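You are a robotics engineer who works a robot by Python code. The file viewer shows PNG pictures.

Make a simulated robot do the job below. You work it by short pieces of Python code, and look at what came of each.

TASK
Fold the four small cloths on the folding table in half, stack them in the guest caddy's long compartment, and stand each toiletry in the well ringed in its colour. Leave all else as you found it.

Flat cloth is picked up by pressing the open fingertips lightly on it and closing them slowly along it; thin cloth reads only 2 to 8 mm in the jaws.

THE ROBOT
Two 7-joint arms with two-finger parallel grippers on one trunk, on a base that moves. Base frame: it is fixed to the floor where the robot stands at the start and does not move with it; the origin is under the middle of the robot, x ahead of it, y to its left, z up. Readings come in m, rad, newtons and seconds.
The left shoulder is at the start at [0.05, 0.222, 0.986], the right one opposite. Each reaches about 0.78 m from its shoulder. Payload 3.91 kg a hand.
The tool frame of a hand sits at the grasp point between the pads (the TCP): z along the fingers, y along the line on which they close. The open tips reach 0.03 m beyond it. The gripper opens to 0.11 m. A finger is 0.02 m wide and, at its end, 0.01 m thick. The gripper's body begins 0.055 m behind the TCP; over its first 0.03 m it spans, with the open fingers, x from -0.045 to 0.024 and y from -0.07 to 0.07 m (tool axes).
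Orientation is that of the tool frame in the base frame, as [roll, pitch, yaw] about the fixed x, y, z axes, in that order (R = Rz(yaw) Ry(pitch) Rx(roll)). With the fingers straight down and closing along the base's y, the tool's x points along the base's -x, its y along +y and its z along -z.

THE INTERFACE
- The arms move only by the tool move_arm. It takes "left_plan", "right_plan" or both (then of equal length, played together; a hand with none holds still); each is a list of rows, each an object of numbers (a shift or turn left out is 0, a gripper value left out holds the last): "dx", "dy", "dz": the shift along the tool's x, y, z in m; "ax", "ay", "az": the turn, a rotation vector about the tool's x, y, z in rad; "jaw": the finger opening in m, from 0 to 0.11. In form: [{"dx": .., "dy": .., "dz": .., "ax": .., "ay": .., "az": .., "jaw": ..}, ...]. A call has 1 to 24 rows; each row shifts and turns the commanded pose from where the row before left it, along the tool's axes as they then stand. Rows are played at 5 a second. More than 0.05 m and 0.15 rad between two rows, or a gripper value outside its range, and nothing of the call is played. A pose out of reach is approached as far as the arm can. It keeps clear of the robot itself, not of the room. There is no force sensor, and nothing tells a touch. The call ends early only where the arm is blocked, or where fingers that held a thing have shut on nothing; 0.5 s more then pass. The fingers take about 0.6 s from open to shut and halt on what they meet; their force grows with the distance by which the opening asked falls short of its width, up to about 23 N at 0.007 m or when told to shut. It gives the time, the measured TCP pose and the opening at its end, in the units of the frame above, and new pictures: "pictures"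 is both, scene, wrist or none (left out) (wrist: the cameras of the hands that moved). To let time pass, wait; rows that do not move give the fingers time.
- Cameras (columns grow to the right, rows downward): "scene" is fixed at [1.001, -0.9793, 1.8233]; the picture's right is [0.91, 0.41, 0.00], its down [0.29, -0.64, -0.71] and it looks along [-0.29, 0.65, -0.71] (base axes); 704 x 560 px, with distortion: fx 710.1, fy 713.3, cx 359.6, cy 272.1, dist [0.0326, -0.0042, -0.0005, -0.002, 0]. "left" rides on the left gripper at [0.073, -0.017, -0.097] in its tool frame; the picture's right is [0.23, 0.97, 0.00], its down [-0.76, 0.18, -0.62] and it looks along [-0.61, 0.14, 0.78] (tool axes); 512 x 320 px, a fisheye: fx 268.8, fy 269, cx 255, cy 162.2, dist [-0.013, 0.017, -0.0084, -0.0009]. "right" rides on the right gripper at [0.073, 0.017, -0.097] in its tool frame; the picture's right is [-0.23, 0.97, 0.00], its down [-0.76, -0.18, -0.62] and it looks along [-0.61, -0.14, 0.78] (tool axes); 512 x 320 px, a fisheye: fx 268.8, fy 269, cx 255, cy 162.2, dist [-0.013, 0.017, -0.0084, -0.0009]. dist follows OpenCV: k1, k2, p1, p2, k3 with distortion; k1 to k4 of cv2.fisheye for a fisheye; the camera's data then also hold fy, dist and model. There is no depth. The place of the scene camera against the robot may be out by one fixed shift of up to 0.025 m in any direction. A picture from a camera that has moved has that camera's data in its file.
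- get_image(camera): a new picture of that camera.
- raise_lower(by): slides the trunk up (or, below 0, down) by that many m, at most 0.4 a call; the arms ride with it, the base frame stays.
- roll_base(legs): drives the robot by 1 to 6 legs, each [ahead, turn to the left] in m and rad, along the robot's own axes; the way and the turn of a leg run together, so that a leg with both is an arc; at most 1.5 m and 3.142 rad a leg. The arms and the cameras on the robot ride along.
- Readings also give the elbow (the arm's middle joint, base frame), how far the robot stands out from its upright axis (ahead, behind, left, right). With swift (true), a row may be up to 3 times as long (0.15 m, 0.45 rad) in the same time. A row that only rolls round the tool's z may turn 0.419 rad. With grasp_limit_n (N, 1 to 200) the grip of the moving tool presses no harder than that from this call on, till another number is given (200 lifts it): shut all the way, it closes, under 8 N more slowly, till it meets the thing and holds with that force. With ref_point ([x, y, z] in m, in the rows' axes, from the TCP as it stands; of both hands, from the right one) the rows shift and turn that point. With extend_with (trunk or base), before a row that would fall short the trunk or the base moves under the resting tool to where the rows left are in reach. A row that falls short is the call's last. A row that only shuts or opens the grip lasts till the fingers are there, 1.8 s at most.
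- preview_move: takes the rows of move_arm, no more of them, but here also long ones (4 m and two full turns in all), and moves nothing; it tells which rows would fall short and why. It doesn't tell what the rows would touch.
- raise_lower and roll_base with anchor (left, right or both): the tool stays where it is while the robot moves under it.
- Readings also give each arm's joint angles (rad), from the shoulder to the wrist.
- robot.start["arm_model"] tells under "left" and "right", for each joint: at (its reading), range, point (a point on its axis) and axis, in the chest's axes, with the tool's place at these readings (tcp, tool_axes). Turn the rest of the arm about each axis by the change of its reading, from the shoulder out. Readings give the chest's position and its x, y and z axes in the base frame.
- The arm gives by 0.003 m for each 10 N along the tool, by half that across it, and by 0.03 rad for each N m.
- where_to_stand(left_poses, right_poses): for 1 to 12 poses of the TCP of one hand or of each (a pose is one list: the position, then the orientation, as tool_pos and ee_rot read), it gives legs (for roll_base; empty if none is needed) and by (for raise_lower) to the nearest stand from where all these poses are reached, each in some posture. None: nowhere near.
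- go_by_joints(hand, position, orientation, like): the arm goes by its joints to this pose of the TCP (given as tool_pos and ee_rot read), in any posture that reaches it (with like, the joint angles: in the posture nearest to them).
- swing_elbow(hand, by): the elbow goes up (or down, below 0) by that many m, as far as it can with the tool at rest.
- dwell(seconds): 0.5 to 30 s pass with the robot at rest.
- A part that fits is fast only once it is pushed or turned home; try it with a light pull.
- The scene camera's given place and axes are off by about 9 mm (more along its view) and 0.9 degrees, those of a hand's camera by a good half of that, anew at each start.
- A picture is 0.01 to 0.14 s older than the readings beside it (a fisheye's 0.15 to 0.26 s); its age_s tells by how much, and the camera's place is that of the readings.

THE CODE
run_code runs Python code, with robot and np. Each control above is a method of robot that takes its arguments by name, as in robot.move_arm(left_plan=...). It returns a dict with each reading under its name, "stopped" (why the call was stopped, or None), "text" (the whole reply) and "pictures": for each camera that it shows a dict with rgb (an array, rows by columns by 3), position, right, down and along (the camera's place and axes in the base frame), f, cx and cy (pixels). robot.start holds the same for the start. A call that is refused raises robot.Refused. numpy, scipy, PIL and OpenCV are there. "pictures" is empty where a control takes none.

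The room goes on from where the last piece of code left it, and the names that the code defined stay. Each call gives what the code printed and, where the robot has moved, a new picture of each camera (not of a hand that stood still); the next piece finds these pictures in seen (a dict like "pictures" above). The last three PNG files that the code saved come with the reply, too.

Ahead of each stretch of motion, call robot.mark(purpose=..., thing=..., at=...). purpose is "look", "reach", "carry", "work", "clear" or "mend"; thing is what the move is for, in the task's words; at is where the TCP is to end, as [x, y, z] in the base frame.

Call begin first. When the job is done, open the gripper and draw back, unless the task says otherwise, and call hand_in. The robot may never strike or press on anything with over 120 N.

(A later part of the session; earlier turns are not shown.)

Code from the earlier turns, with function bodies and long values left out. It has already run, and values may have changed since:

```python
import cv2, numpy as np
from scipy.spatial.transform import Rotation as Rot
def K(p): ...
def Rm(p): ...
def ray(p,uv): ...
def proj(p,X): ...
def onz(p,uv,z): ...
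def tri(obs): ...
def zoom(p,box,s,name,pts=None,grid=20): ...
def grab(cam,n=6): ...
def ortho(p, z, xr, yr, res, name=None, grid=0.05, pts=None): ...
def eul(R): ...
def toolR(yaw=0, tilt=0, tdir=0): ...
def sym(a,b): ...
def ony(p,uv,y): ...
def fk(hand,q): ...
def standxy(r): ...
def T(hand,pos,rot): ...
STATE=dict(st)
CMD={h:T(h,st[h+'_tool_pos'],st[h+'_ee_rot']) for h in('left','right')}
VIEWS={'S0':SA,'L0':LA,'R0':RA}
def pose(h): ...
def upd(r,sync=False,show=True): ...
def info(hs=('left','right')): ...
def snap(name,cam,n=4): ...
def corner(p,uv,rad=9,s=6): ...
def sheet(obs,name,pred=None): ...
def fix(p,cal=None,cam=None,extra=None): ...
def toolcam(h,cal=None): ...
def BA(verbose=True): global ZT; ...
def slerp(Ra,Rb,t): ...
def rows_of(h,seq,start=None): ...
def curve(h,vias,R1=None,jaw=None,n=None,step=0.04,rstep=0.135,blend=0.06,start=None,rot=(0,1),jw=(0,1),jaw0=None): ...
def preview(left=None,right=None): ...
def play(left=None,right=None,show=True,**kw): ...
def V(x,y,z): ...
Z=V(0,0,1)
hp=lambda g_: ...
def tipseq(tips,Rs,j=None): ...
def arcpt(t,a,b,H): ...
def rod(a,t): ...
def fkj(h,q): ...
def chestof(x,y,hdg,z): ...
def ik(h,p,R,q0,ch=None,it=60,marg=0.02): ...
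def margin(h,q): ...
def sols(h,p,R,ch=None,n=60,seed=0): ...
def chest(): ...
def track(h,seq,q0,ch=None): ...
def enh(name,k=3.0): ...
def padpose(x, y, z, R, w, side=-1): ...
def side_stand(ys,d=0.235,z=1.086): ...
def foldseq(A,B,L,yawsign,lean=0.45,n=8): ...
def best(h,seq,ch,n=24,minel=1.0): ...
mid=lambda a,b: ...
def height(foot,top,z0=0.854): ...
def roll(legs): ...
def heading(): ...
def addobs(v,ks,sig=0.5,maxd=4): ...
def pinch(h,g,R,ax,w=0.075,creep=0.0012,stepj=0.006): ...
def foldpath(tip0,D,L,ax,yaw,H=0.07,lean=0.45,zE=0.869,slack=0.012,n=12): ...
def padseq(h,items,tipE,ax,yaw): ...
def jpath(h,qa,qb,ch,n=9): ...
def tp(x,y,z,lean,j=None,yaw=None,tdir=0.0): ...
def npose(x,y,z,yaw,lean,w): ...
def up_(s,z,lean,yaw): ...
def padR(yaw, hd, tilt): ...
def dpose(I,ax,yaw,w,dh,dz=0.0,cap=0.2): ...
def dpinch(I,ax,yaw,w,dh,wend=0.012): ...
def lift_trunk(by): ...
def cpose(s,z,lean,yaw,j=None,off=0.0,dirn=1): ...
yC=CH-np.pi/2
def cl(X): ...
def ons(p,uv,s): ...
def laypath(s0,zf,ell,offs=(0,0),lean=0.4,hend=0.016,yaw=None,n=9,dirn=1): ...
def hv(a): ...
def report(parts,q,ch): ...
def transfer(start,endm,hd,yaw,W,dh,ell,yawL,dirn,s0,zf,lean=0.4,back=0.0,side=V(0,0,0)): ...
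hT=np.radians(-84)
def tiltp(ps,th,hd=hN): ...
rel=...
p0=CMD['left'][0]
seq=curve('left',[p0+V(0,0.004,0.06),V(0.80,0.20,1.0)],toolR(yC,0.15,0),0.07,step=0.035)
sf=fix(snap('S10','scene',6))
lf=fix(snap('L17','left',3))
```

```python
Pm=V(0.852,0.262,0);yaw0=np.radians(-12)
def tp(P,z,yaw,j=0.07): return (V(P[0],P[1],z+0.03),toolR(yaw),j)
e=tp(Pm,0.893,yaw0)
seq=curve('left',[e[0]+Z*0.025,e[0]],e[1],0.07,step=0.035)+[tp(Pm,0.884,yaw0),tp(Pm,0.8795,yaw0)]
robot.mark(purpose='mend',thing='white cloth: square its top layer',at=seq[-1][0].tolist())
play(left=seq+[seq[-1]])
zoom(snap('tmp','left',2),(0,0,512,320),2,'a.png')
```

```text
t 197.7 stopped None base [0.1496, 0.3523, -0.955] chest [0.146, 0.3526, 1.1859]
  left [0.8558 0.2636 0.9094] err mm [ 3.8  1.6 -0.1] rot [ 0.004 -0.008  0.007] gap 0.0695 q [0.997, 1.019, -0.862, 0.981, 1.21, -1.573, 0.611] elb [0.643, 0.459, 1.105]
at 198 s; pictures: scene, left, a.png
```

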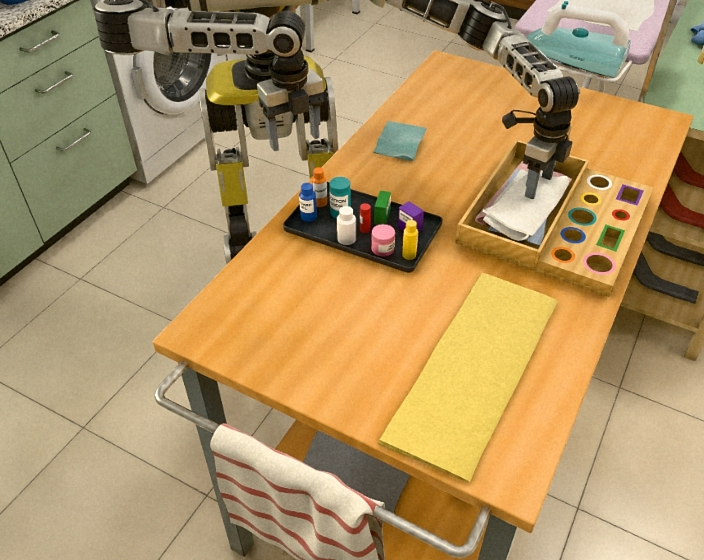

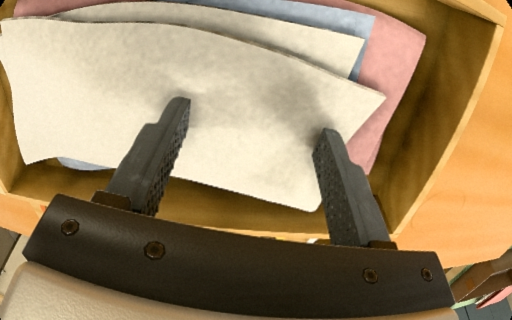

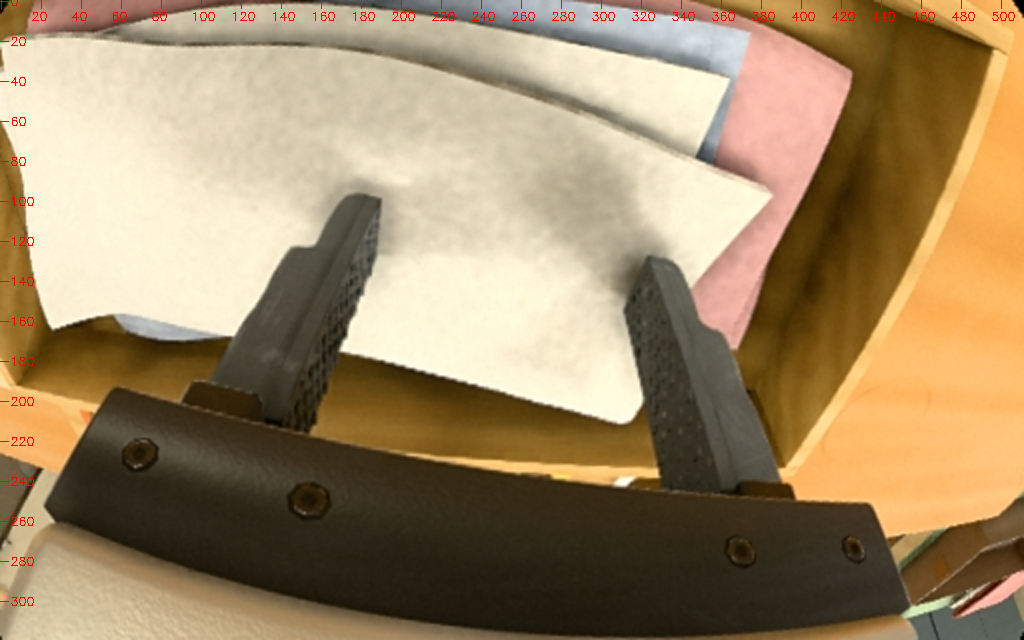

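```python
O=V(0.92,0.15,0)
def rp(th,z): return tp(O+Rot.from_euler('z',th).apply(Pm-O),z,yaw0+th)
snap('L18','left',2)
seq=[rp(t,0.879) for t in(0.025,0.05,0.075)]
robot.mark(purpose='mend',thing='white cloth: square its top layer',at=rp(0.17,0.879)[0].tolist())
play(left=seq+[seq[-1]])
lf=fix(snap('L19','left',2))
ortho(fix(VIEWS['L18']),0.876,(0.74,0.94),(0.06,0.38),0.0004,'a.png',grid=0.02)
ortho(lf,0.876,(0.74,0.94),(0.06,0.38),0.0004,'b.png',grid=0.02)
```

```text
t 199.0 stopped None base [0.1496, 0.3523, -0.955] chest [0.146, 0.3527, 1.1852]
  left [0.848  0.2581 0.909 ] err mm [4.2 1.5 0. ] rot [ 0.002 -0.009  0.014] gap 0.0695 q [1.005, 1.035, -0.906, 1.028, 1.243, -1.562, 0.735] elb [0.644, 0.463, 1.107]
at 199 s; pictures: scene, left, a.png, b.png
```

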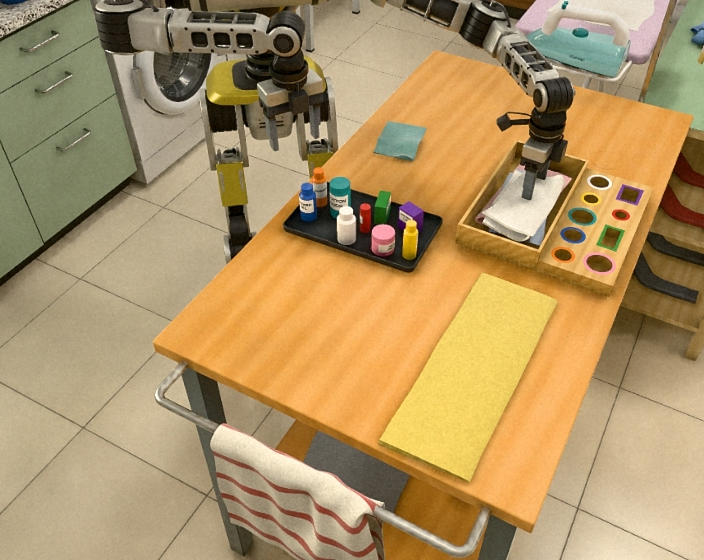

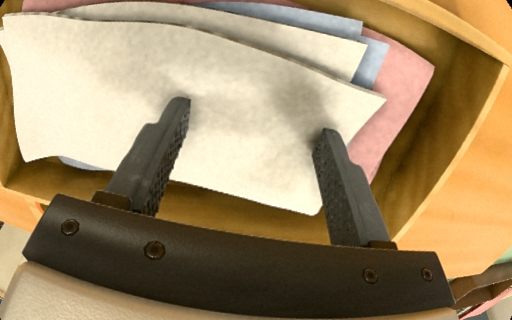

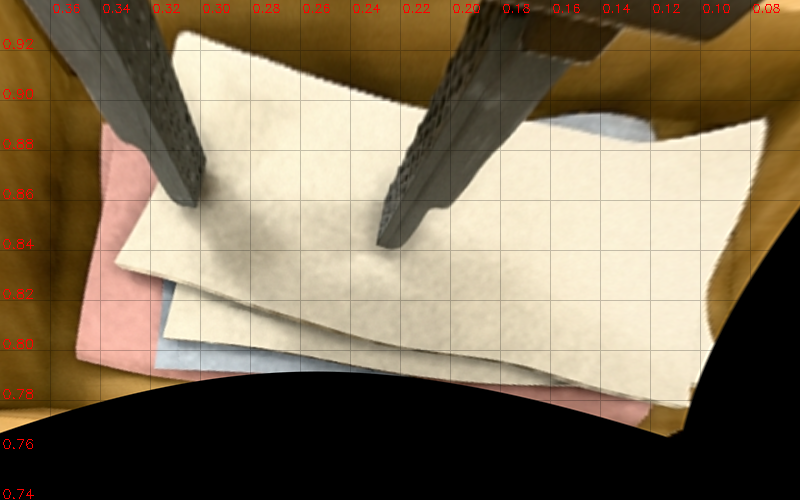

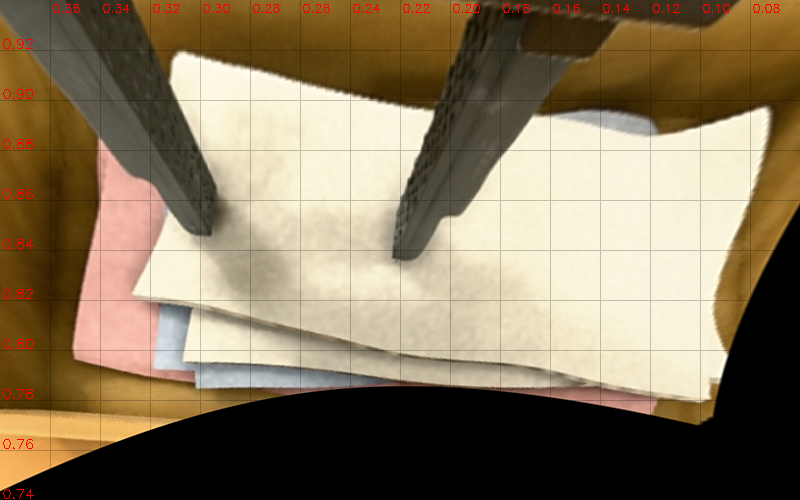

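```python
seq=[rp(t,0.879) for t in(0.05,0.025,0.0,-0.012)]+[rp(-0.012,0.884),rp(-0.012,0.897)]
e=tp(V(0.875,0.262,0),0.912,yaw0)
seq+=[e,e]
robot.mark(purpose='mend',thing='blue cloth: slide its top layer back',at=rp(0,0.879)[0].tolist())
play(left=seq)
lf=fix(snap('L20','left',2));sf=fix(snap('S11','scene',4))
ortho(lf,0.876,(0.74,0.94),(0.06,0.38),0.0004,'b.png',grid=0.02)
zoom(VIEWS['L20'],(0,0,512,320),2,'a.png')
zoom(VIEWS['S11'],(465,140,595,255),7,'c.png')
```

```text
t 200.9 stopped None base [0.1496, 0.3524, -0.955] chest [0.1462, 0.3526, 1.1852]
  left [0.879  0.2638 0.9419] err mm [ 4.   1.8 -0.1] rot [-0.001 -0.007  0.011] gap 0.0699 q [1.145, 0.979, -0.906, 0.826, 1.19, -1.623, 0.517] elb [0.648, 0.439, 1.122]
at 201 s; pictures: scene, left, b.png, a.png, c.png
```

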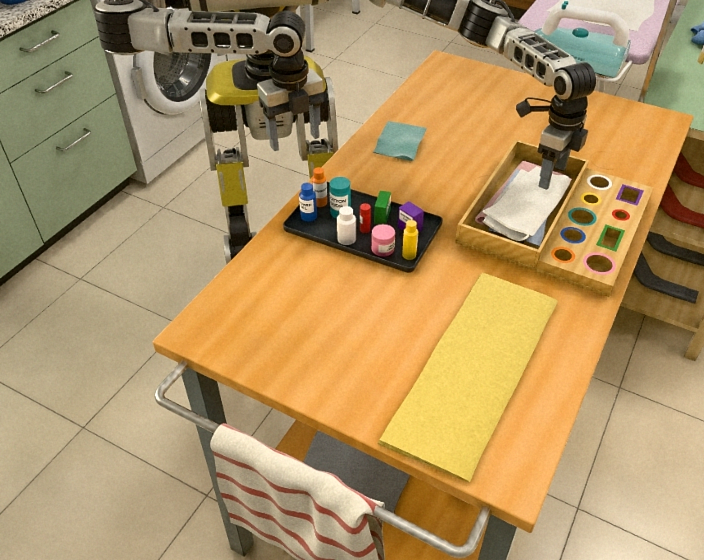

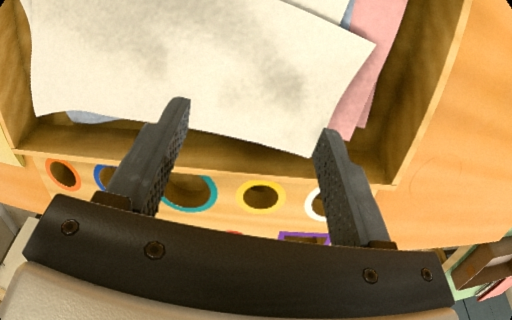

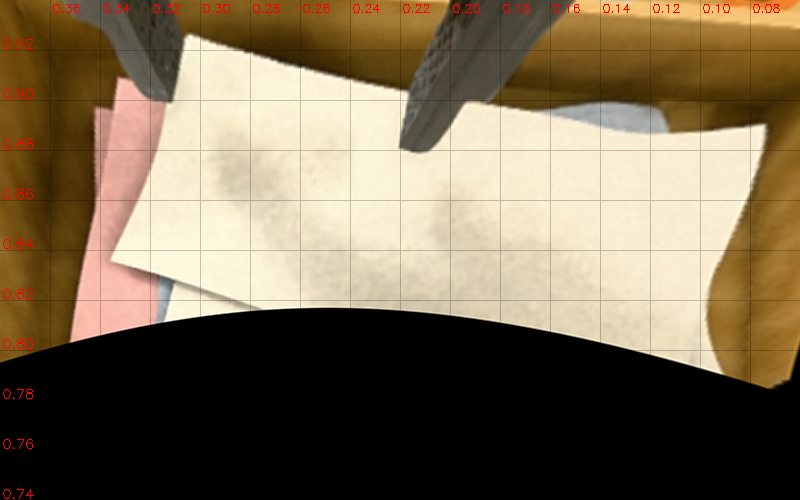

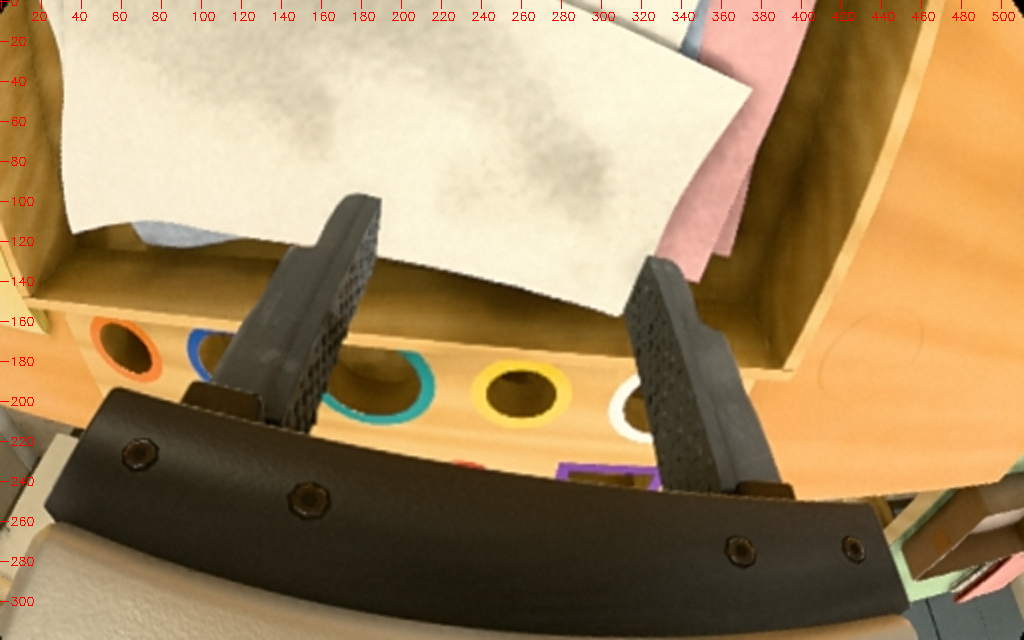

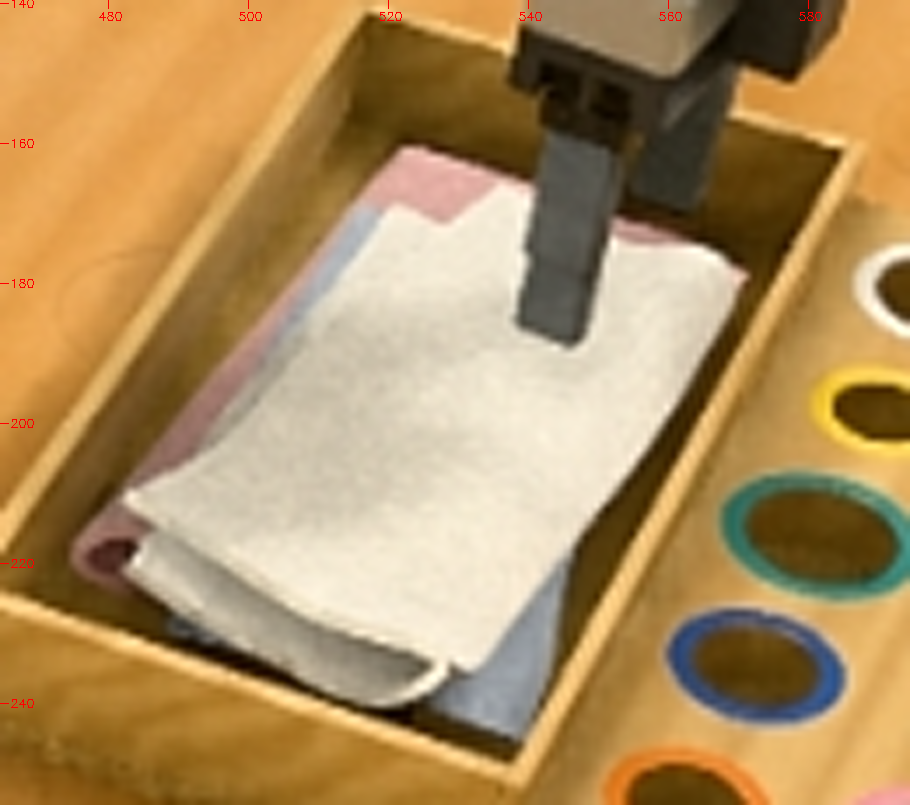

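```python
l18=fix(VIEWS['L18']);l20=fix(VIEWS['L20']);s11=fix(VIEWS['S11'])
for nm,o in [('crease +y',[(l18,(313,211)),(l20,(308,157))]),('crease +y',[(l20,(308,157)),(s11,(567,176))]),('top corner +y',[(l18,(385,96)),(l20,(375,44)),(s11,(536,165.5))]),('low corner +y',[(l18,(364,38)),(s11,(519.5,169))]),('crease -y',[(l18,(25,164)),(l20,(35,116)),(s11,(531,235))])]:
    X,e=tri(o);print(nm,X.round(3),cl(X),np.round(e,4))
# far silhouette, wrist rays against scene silhouette
for uv in [(280,149),(250,140),(220,133),(190,127),(150,122),(120,117)]:
    print(uv,[ (z,np.round(proj(s11,onz(l20,[uv],z))[0],0).tolist()) for z in(0.875,0.885,0.895)])
zoom(VIEWS['S11'],(520,160,585,245),10,'c.png',grid=10)
```

```text
crease +y [0.922 0.305 0.881] [[0.096, 0.073, 0.881]] [0.0014 0.0014]
crease +y [0.907 0.298 0.899] [[0.088, 0.06, 0.899]] [0.0005 0.0005]
top corner +y [0.835 0.333 0.879] [[0.117, -0.016, 0.879]] [0.0016 0.001  0.0006]
low corner +y [0.805 0.315 0.874] [[0.097, -0.044, 0.874]] [0.0008 0.0008]
crease -y [0.883 0.093 0.89 ] [[-0.119, 0.051, 0.89]] [0.0022 0.0017 0.0028]
(280, 149) [(0.875, [569.0, 191.0]), (0.885, [567.0, 186.0]), (0.895, [564.0, 182.0])]
(250, 140) [(0.875, [563.0, 196.0]), (0.885, [561.0, 191.0]), (0.895, [559.0, 186.0])]
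(220, 133) [(0.875, [559.0, 201.0]), (0.885, [557.0, 196.0]), (0.895, [555.0, 191.0])]
(190, 127) [(0.875, [554.0, 206.0]), (0.885, [552.0, 201.0]), (0.895, [551.0, 196.0])]
(150, 122) [(0.875, [549.0, 215.0]), (0.885, [547.0, 209.0]), (0.895, [546.0, 203.0])]
(120, 117) [(0.875, [543.0, 221.0]), (0.885, [542.0, 215.0]), (0.895, [541.0, 208.0])]
at 201 s; pictures: c.png
```

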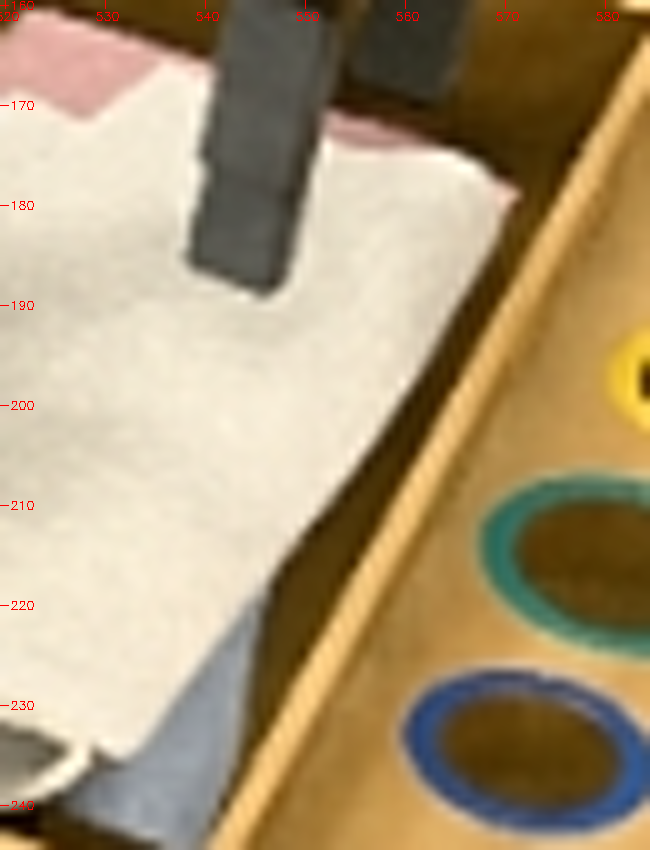

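```python
seq=[tp(V(0.885,0.250,0),0.904,yaw0),tp(V(0.887,0.246,0),0.893,yaw0),tp(V(0.886,0.246,0),0.8875,yaw0),tp(V(0.878,0.244,0),0.8865,yaw0+0.02),tp(V(0.869,0.241,0),0.886,yaw0+0.04)]
robot.mark(purpose='mend',thing='white cloth: roll its crease square',at=tp(V(0.855,0.237,0),0.886,yaw0)[0].tolist())
play(left=seq+[seq[-1]])
lf=fix(snap('L21','left',2));sf=fix(snap('tmps','scene',4))
ortho(lf,0.876,(0.74,0.94),(0.06,0.38),0.0004,'b.png',grid=0.02)
zoom(VIEWS['tmps'],(465,140,595,255),7,'c.png')
```

```text
t 202.3 stopped None base [0.1496, 0.3523, -0.955] chest [0.1461, 0.3526, 1.1852]
  left [0.8729 0.2432 0.9158] err mm [ 3.9  2.2 -0.2] rot [ 0.002 -0.009  0.009] gap 0.0699 q [1.115, 0.913, -0.902, 0.784, 1.162, -1.574, 0.574] elb [0.645, 0.422, 1.111]
at 202 s; pictures: scene, left, b.png, c.png
```

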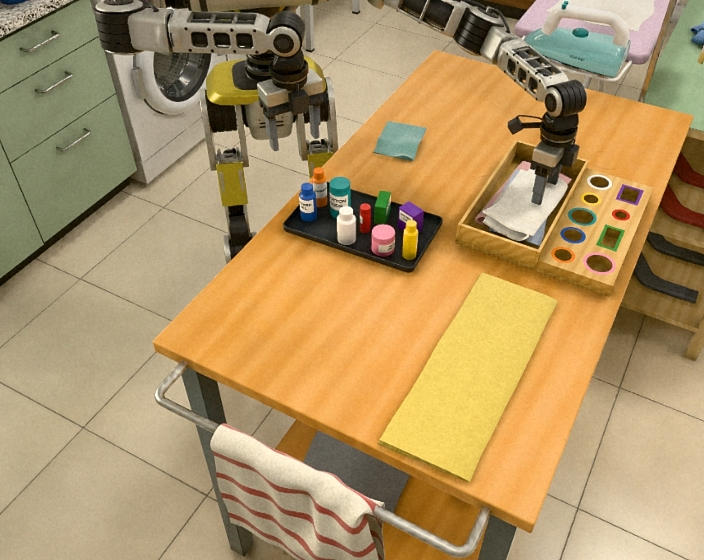

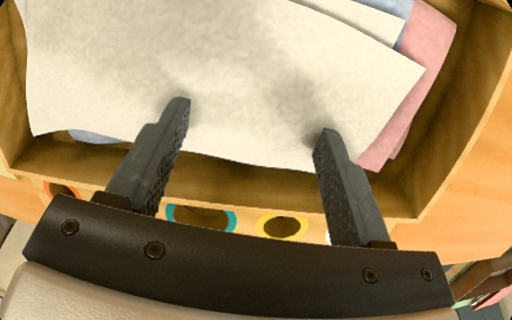

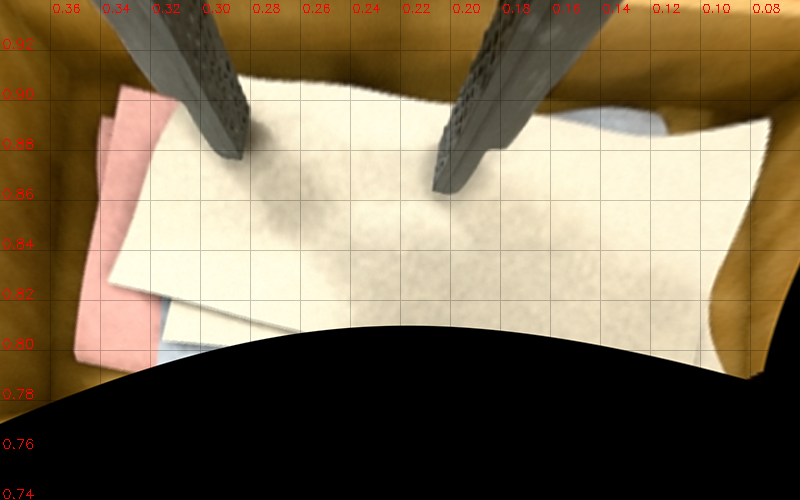

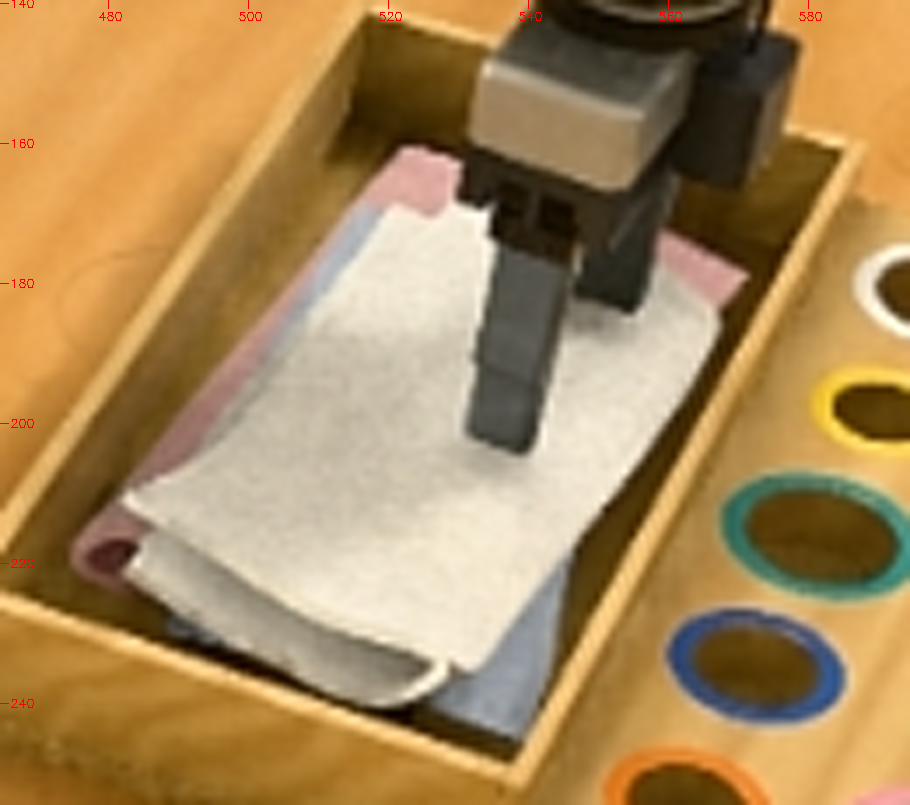

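```python
seq=[tp(V(0.864,0.238,0),0.8835,yaw0+0.06),tp(V(0.857,0.233,0),0.8828,yaw0+0.10),tp(V(0.851,0.228,0),0.8825,yaw0+0.14)]
play(left=seq+[seq[-1]])
lf=fix(snap('L22','left',2));sf=fix(snap('tmps','scene',4))
ortho(lf,0.876,(0.74,0.94),(0.06,0.38),0.0004,'b.png',grid=0.02)
zoom(VIEWS['tmps'],(465,140,595,255),7,'c.png')
```

```text
t 203.3 stopped None base [0.1496, 0.3523, -0.955] chest [0.146, 0.3526, 1.1852]
  left [0.8555 0.23   0.9125] err mm [4.5 2.  0. ] rot [ 0.003 -0.01   0.012] gap 0.0699 q [1.072, 0.922, -0.887, 0.892, 1.162, -1.585, 0.763] elb [0.644, 0.428, 1.104]
at 203 s; pictures: scene, left, b.png, c.png
```

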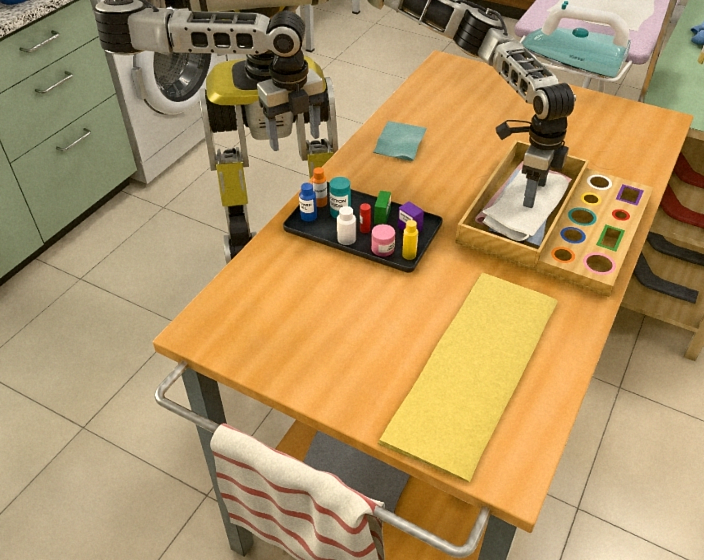

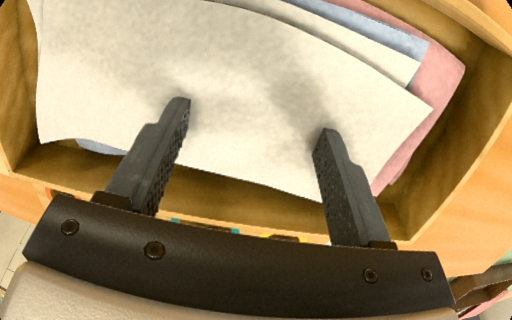

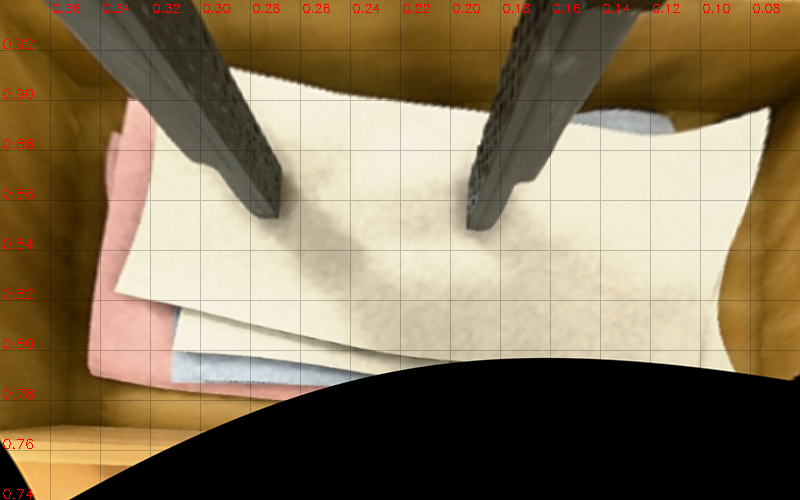

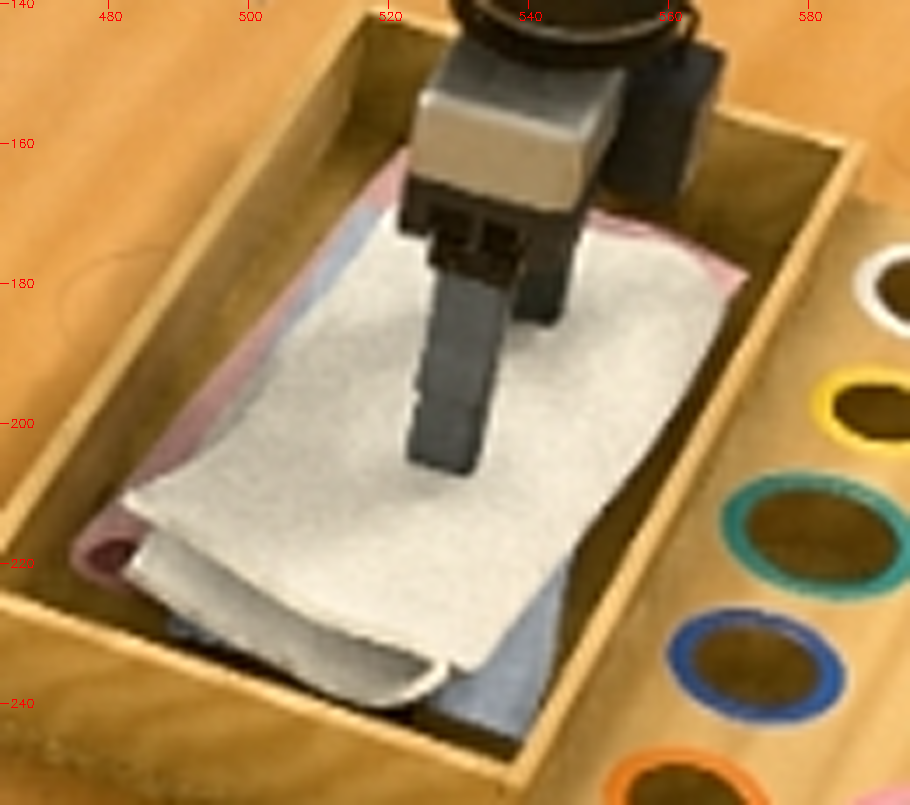

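```python
yawP=np.radians(5.7);axP=hv(yawP-np.pi/2);IP=V(0.8025,0.293,0.8728);dhP=-0.004
e=dpose(IP,axP,yawP,0.08,dhP,0.016)
p0=CMD['left'][0]
seq=curve('left',[p0+V(-0.004,0.002,0.018),e[0]+V(0.004,0,0.008),e[0]],e[1],0.08,step=0.022,blend=0.015)+[dpose(IP,axP,yawP,0.08,dhP,dz) for dz in(0.005,0.0)]
robot.mark(purpose='mend',thing='white cloth: square its top layer',at=seq[-1][0].tolist())
play(left=seq+[seq[-1]])
lf=fix(snap('L23','left',2))
ortho(lf,0.876,(0.74,0.94),(0.06,0.38),0.0004,'b.png',grid=0.02)
```

```text
t 205.1 stopped None base [0.1496, 0.3523, -0.955] chest [0.1459, 0.3527, 1.186]
  left [0.8102 0.2552 0.9051] err mm [3.9 0.6 0.5] rot [-0.001 -0.007  0.012] gap 0.0779 q [0.862, 1.133, -0.843, 1.285, 1.299, -1.508, 1.117] elb [0.638, 0.497, 1.105]
at 205 s; pictures: scene, left, b.png
```

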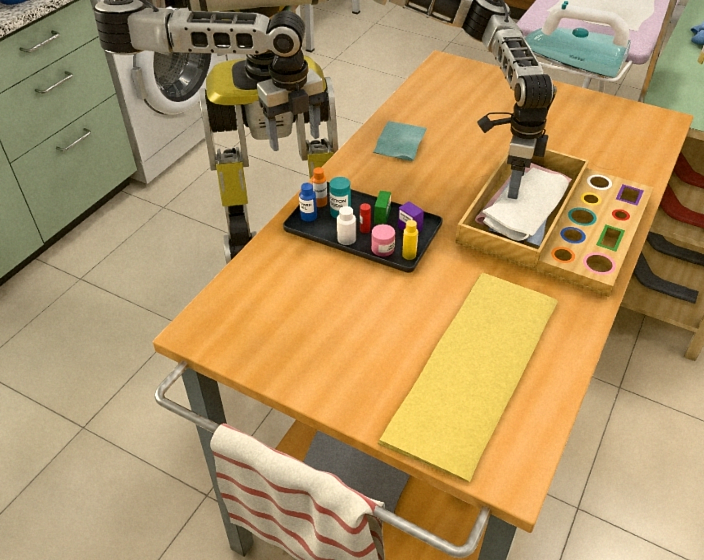

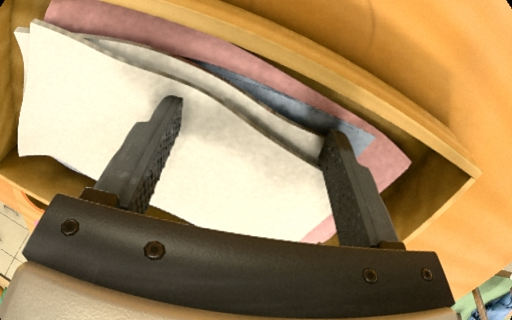

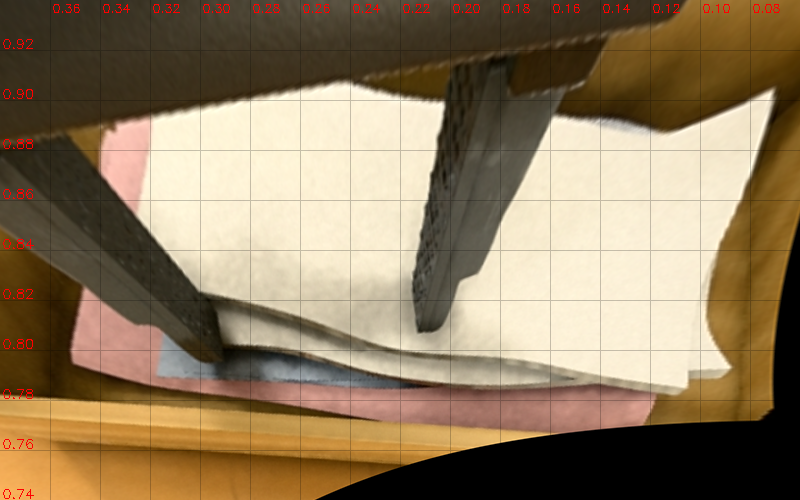

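```python
seq=[dpose(IP,axP,yawP,w,dhP-0.0005,-0.0005) for w in(0.085,0.090,0.095,0.100)]
play(left=seq+[seq[-1]])
lf=fix(snap('L24','left',2));snap('tmps','scene',4)
ortho(lf,0.876,(0.74,0.94),(0.06,0.38),0.0004,'b.png',grid=0.02)
zoom(VIEWS['tmps'],(465,140,595,255),7,'c.png')
```

```text
t 206.2 stopped None base [0.1496, 0.3524, -0.955] chest [0.1458, 0.3529, 1.186]
  left [0.8116 0.2464 0.905 ] err mm [4.3 1.8 0.6] rot [ 0.001 -0.005  0.014] gap 0.0996 q [0.887, 1.096, -0.848, 1.25, 1.278, -1.525, 1.115] elb [0.639, 0.487, 1.102]
at 206 s; pictures: scene, left, b.png, c.png
```

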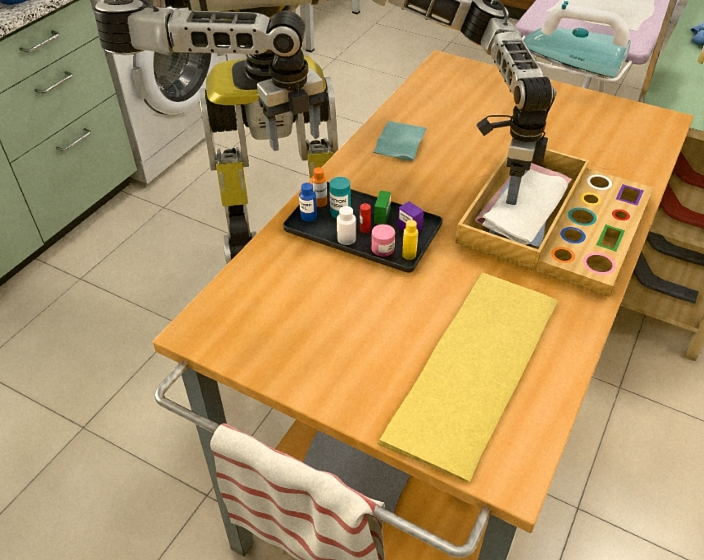

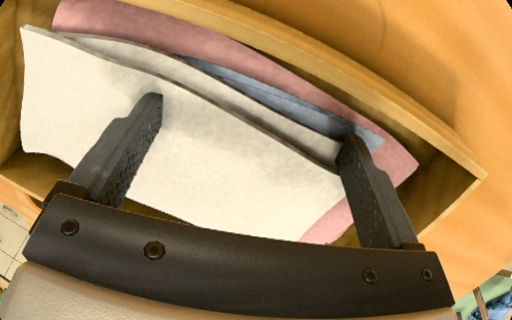

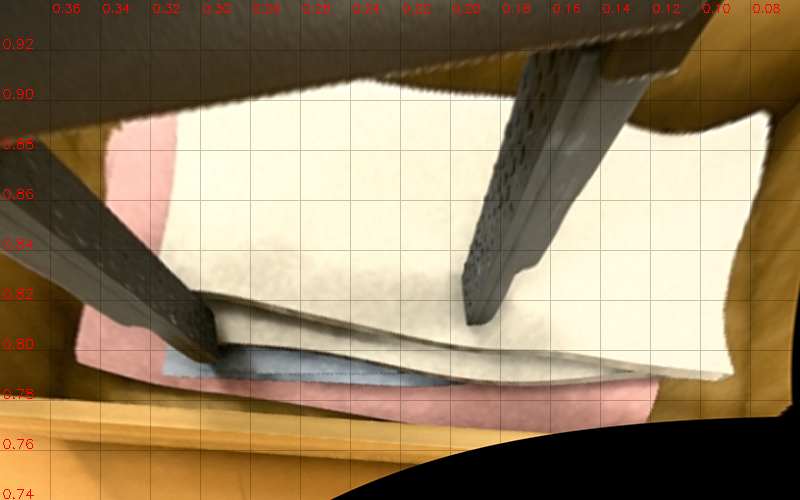

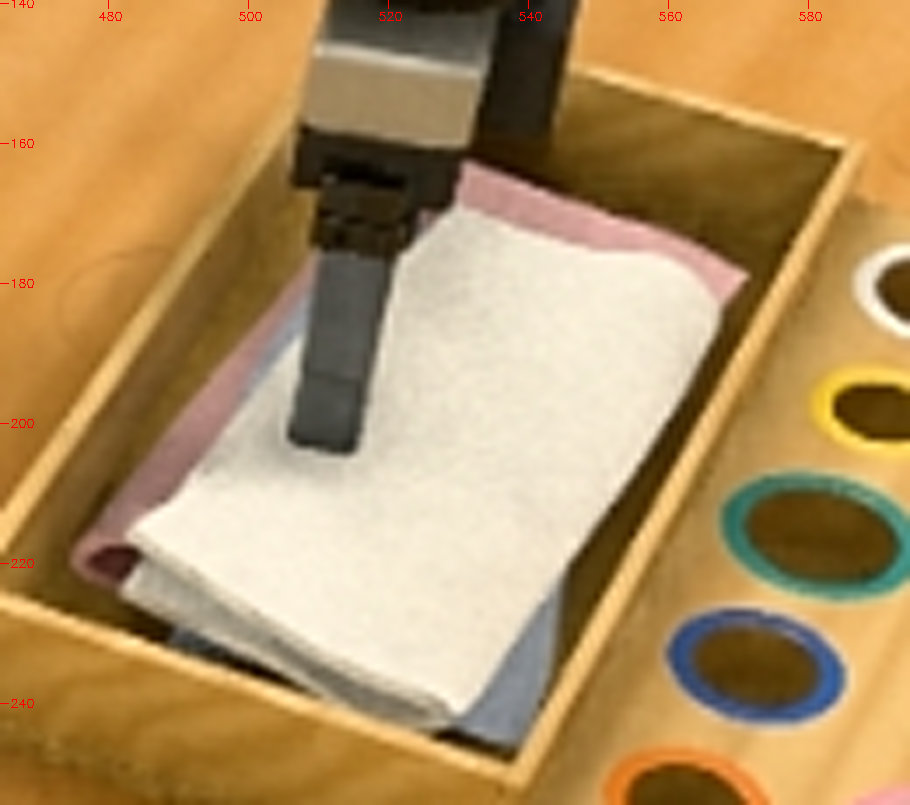

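```python
seq=[dpose(IP,axP,yawP,w,dhP-0.0005,dz) for w,dz in((0.106,-0.0005),(0.106,0.006),(0.106,0.025))]
play(left=seq,show=False)
axT=hv(hT);yawT=hT+np.pi/2;W=0.06;dh=0.0025
endm=V(0.517,0.268,0);I=endm+axT*(0.005-W);I[2]=0.851
hov=dpose(I,axT,yawT,W,dh,0.04)
p0=CMD['left'][0]
seq=curve('left',[p0+V(-0.005,0,0.05),V(0.60,0.275,0.965),hov[0]+V(0.004,-0.002,0.02),hov[0]],hov[1],W,step=0.04,jw=(0.2,0.7))
tr=track('left',seq,STATE['left_joint angles'])
for (q,e,el),s in zip(tr,seq): print(s[0].round(3),q.round(2),round(e,4),el.round(2))
preview(left=seq+[dpose(I,axT,yawT,W,dh,0),dpose(I,axT,yawT,0.008,dh,0),dpose(I,axT,yawT,0.008,dh,0.02)])
```

```text
[0.804 0.242 0.958] [ 0.98  1.12 -0.82  1.32  1.29 -1.67  1.15] 0.0 [0.64 0.49 1.12]
[0.778 0.246 0.974] [ 0.96  1.17 -0.81  1.47  1.33 -1.71  1.25] 0.0 [0.64 0.5  1.12]
[0.743 0.251 0.976] [ 0.9   1.24 -0.79  1.64  1.38 -1.7   1.37] 0.0 [0.64 0.52 1.13]
[0.706 0.257 0.973] [ 0.84  1.3  -0.79  1.81  1.41 -1.67  1.49] 0.0 [0.63 0.54 1.13]
[0.668 0.264 0.97 ] [ 0.8   1.35 -0.8   1.97  1.43 -1.65  1.61] 0.0 [0.63 0.55 1.14]
[0.63  0.27  0.967] [ 0.77  1.38 -0.8   2.11  1.44 -1.63  1.73] 0.0 [0.63 0.56 1.14]
[0.594 0.276 0.961] [ 0.74  1.39 -0.82  2.24  1.43 -1.62  1.86] 0.0 [0.63 0.56 1.14]
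[0.56  0.282 0.953] [ 0.72  1.38 -0.84  2.35  1.39 -1.61  1.97] 0.0 [0.63 0.56 1.14]
[0.53  0.288 0.941] [ 0.69  1.35 -0.88  2.43  1.34 -1.61  2.08] 0.0 [0.63 0.55 1.13]
[0.515 0.292 0.92 ] [ 0.64  1.32 -0.93  2.46  1.25 -1.59  2.13] 0.0 [0.63 0.55 1.12]
preview: every row is in reach
at 207 s; pictures: scene, left
```

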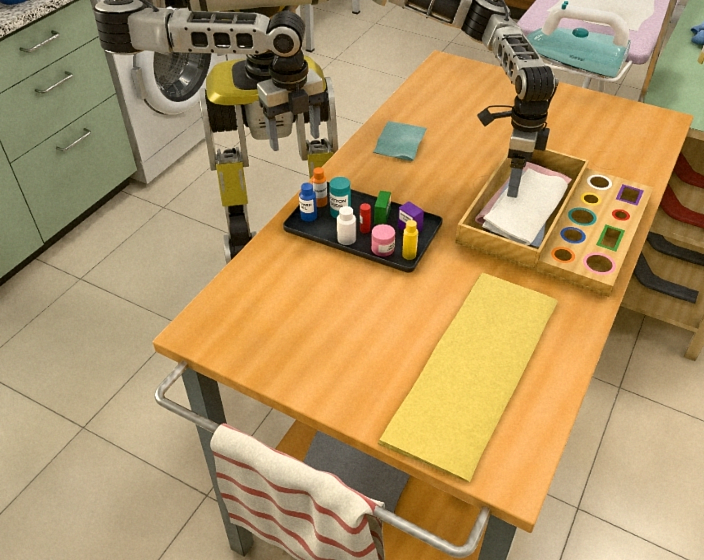

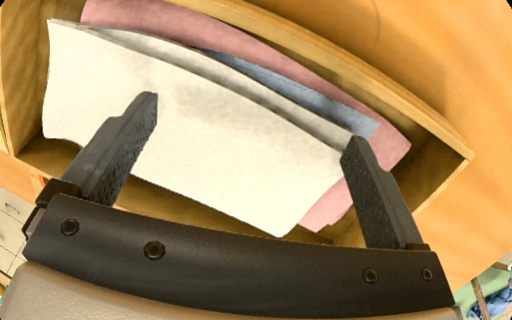

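```python
robot.mark(purpose='reach',thing='folded teal cloth',at=hov[0].tolist())
play(left=seq+[seq[-1]])
lf=fix(snap('L25','left',3));sf=fix(snap('S12','scene',6))
ortho(lf,0.853,(0.42,0.62),(0.22,0.46),0.0004,'a.png',grid=0.02)
ortho(sf,0.88,(0.72,0.96),(0.02,0.42),0.0004,'b.png',grid=0.02)
```

```text
t 209.8 stopped None base [0.1496, 0.3523, -0.955] chest [0.1461, 0.3526, 1.186]
  left [0.5175 0.2894 0.917 ] err mm [ 3.  -2.4 -2.8] rot [-0.    -0.011  0.011] gap 0.0597 q [0.653, 1.309, -0.955, 2.443, 1.232, -1.588, 2.14] elb [0.626, 0.549, 1.119]
at 210 s; pictures: scene, left, a.png, b.png
```

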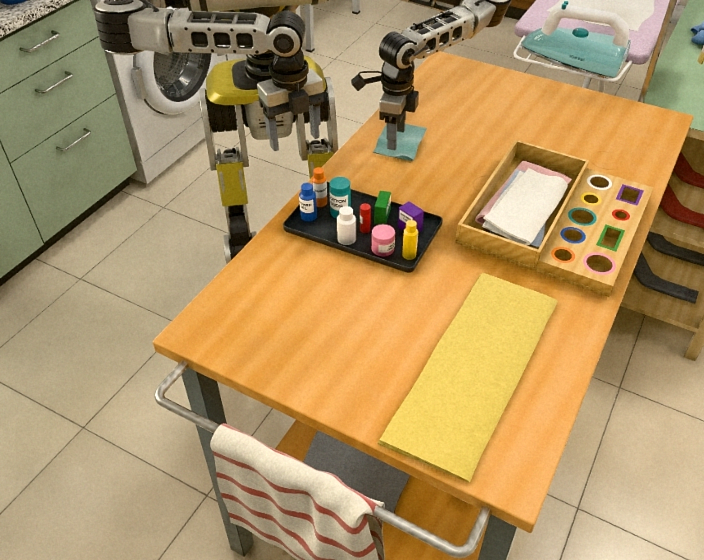

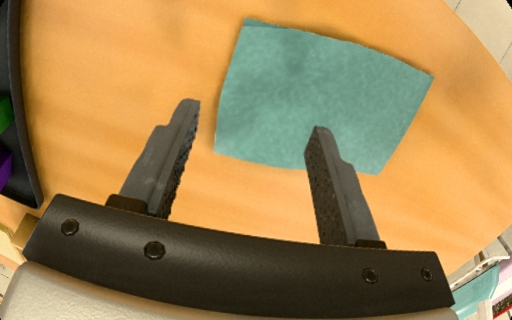

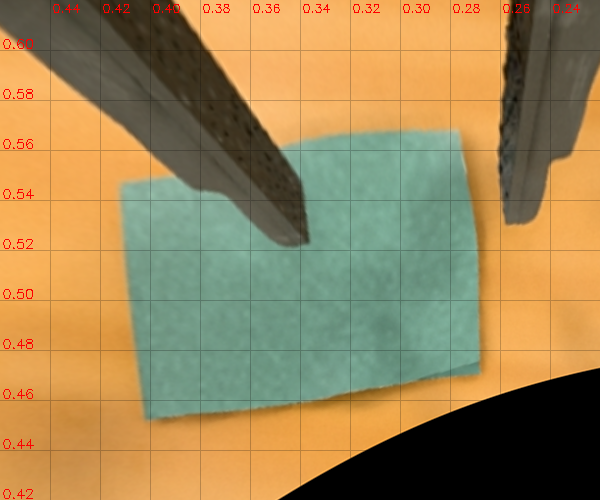

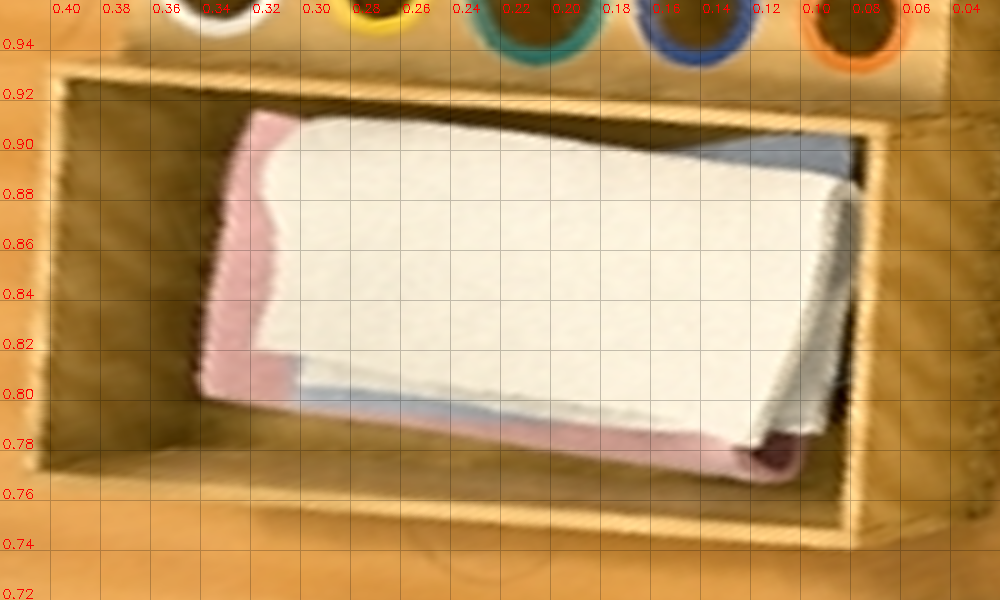

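```python
endm=V(0.516,0.270,0);I=endm+axT*(0.005-W);I[2]=0.8518
seq=[dpose(I,axT,yawT,W,dh,dz) for dz in (.02,.008,.002,0)]
robot.mark(purpose='reach',thing='folded teal cloth',at=seq[-1][0].tolist())
play(left=seq)
print(CMD['left'][0])
```

```text
t 210.7 stopped None base [0.1496, 0.3524, -0.955] chest [0.1457, 0.3531, 1.1862]
  left [0.5178 0.2919 0.881 ] err mm [ 4.3 -1.9  0.4] rot [-0.003 -0.014  0.011] gap 0.0593 q [0.569, 1.29, -1.014, 2.396, 1.105, -1.506, 2.128] elb [0.622, 0.551, 1.109]
[0.5135 0.2938 0.8806]
at 211 s; pictures: scene, left
```

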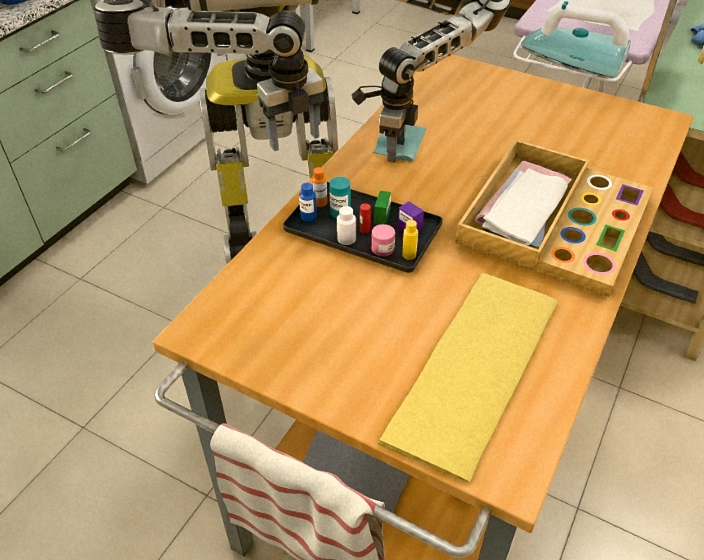

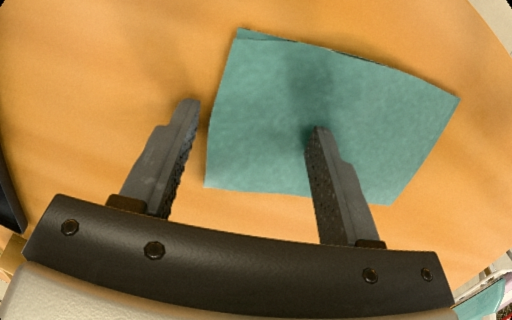

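```python
seq=dpinch(I,axT,yawT,W,dh,wend=0.010)
robot.mark(purpose='work',thing='folded teal cloth: pinch its end',at=seq[-1][0].tolist())
play(left=seq)
zoom(snap('tmp','left',2),(0,0,512,320),2,'a.png')
p0=CMD['left'][0]
lift=curve('left',[p0+V(0.006,0.004,0.035),p0+V(0.035,0.004,0.085),V(0.60,0.295,1.0)],toolR(yawT),None,step=0.026)
for (q,e,el),s in zip(track('left',lift,STATE['left_joint angles']),lift): print(s[0].round(3),q.round(2),round(e,4),el.round(2))
```

```text
t 213.1 stopped None base [0.1496, 0.3523, -0.955] chest [0.1459, 0.3522, 1.186]
  left [0.5153 0.3098 0.8813] err mm [ 4.1 -5.7  0.7] rot [-0.01  -0.008  0.014] gap 0.0038 q [0.583, 1.265, -1.019, 2.375, 1.178, -1.627, 2.128] elb [0.623, 0.545, 1.103]
[0.515 0.318 0.899] [ 0.6   1.33 -0.99  2.43  1.23 -1.62  2.11] 0.0 [0.62 0.56 1.12]
[0.522 0.319 0.921] [ 0.63  1.39 -0.94  2.46  1.31 -1.61  2.09] 0.0 [0.62 0.57 1.14]
[0.533 0.319 0.943] [ 0.67  1.46 -0.89  2.46  1.39 -1.6   2.04] 0.0 [0.62 0.58 1.16]
[0.549 0.316 0.963] [ 0.71  1.5  -0.84  2.44  1.47 -1.6   1.98] 0.0 [0.62 0.58 1.17]
[0.567 0.31  0.978] [ 0.75  1.52 -0.81  2.38  1.52 -1.61  1.91] 0.0 [0.62 0.58 1.17]
[0.585 0.302 0.99 ] [ 0.78  1.52 -0.78  2.32  1.55 -1.62  1.85] 0.0 [0.62 0.58 1.17]
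[0.6   0.295 1.   ] [ 0.8   1.51 -0.76  2.27  1.56 -1.63  1.81] 0.0 [0.62 0.58 1.17]
at 213 s; pictures: scene, left, a.png
```

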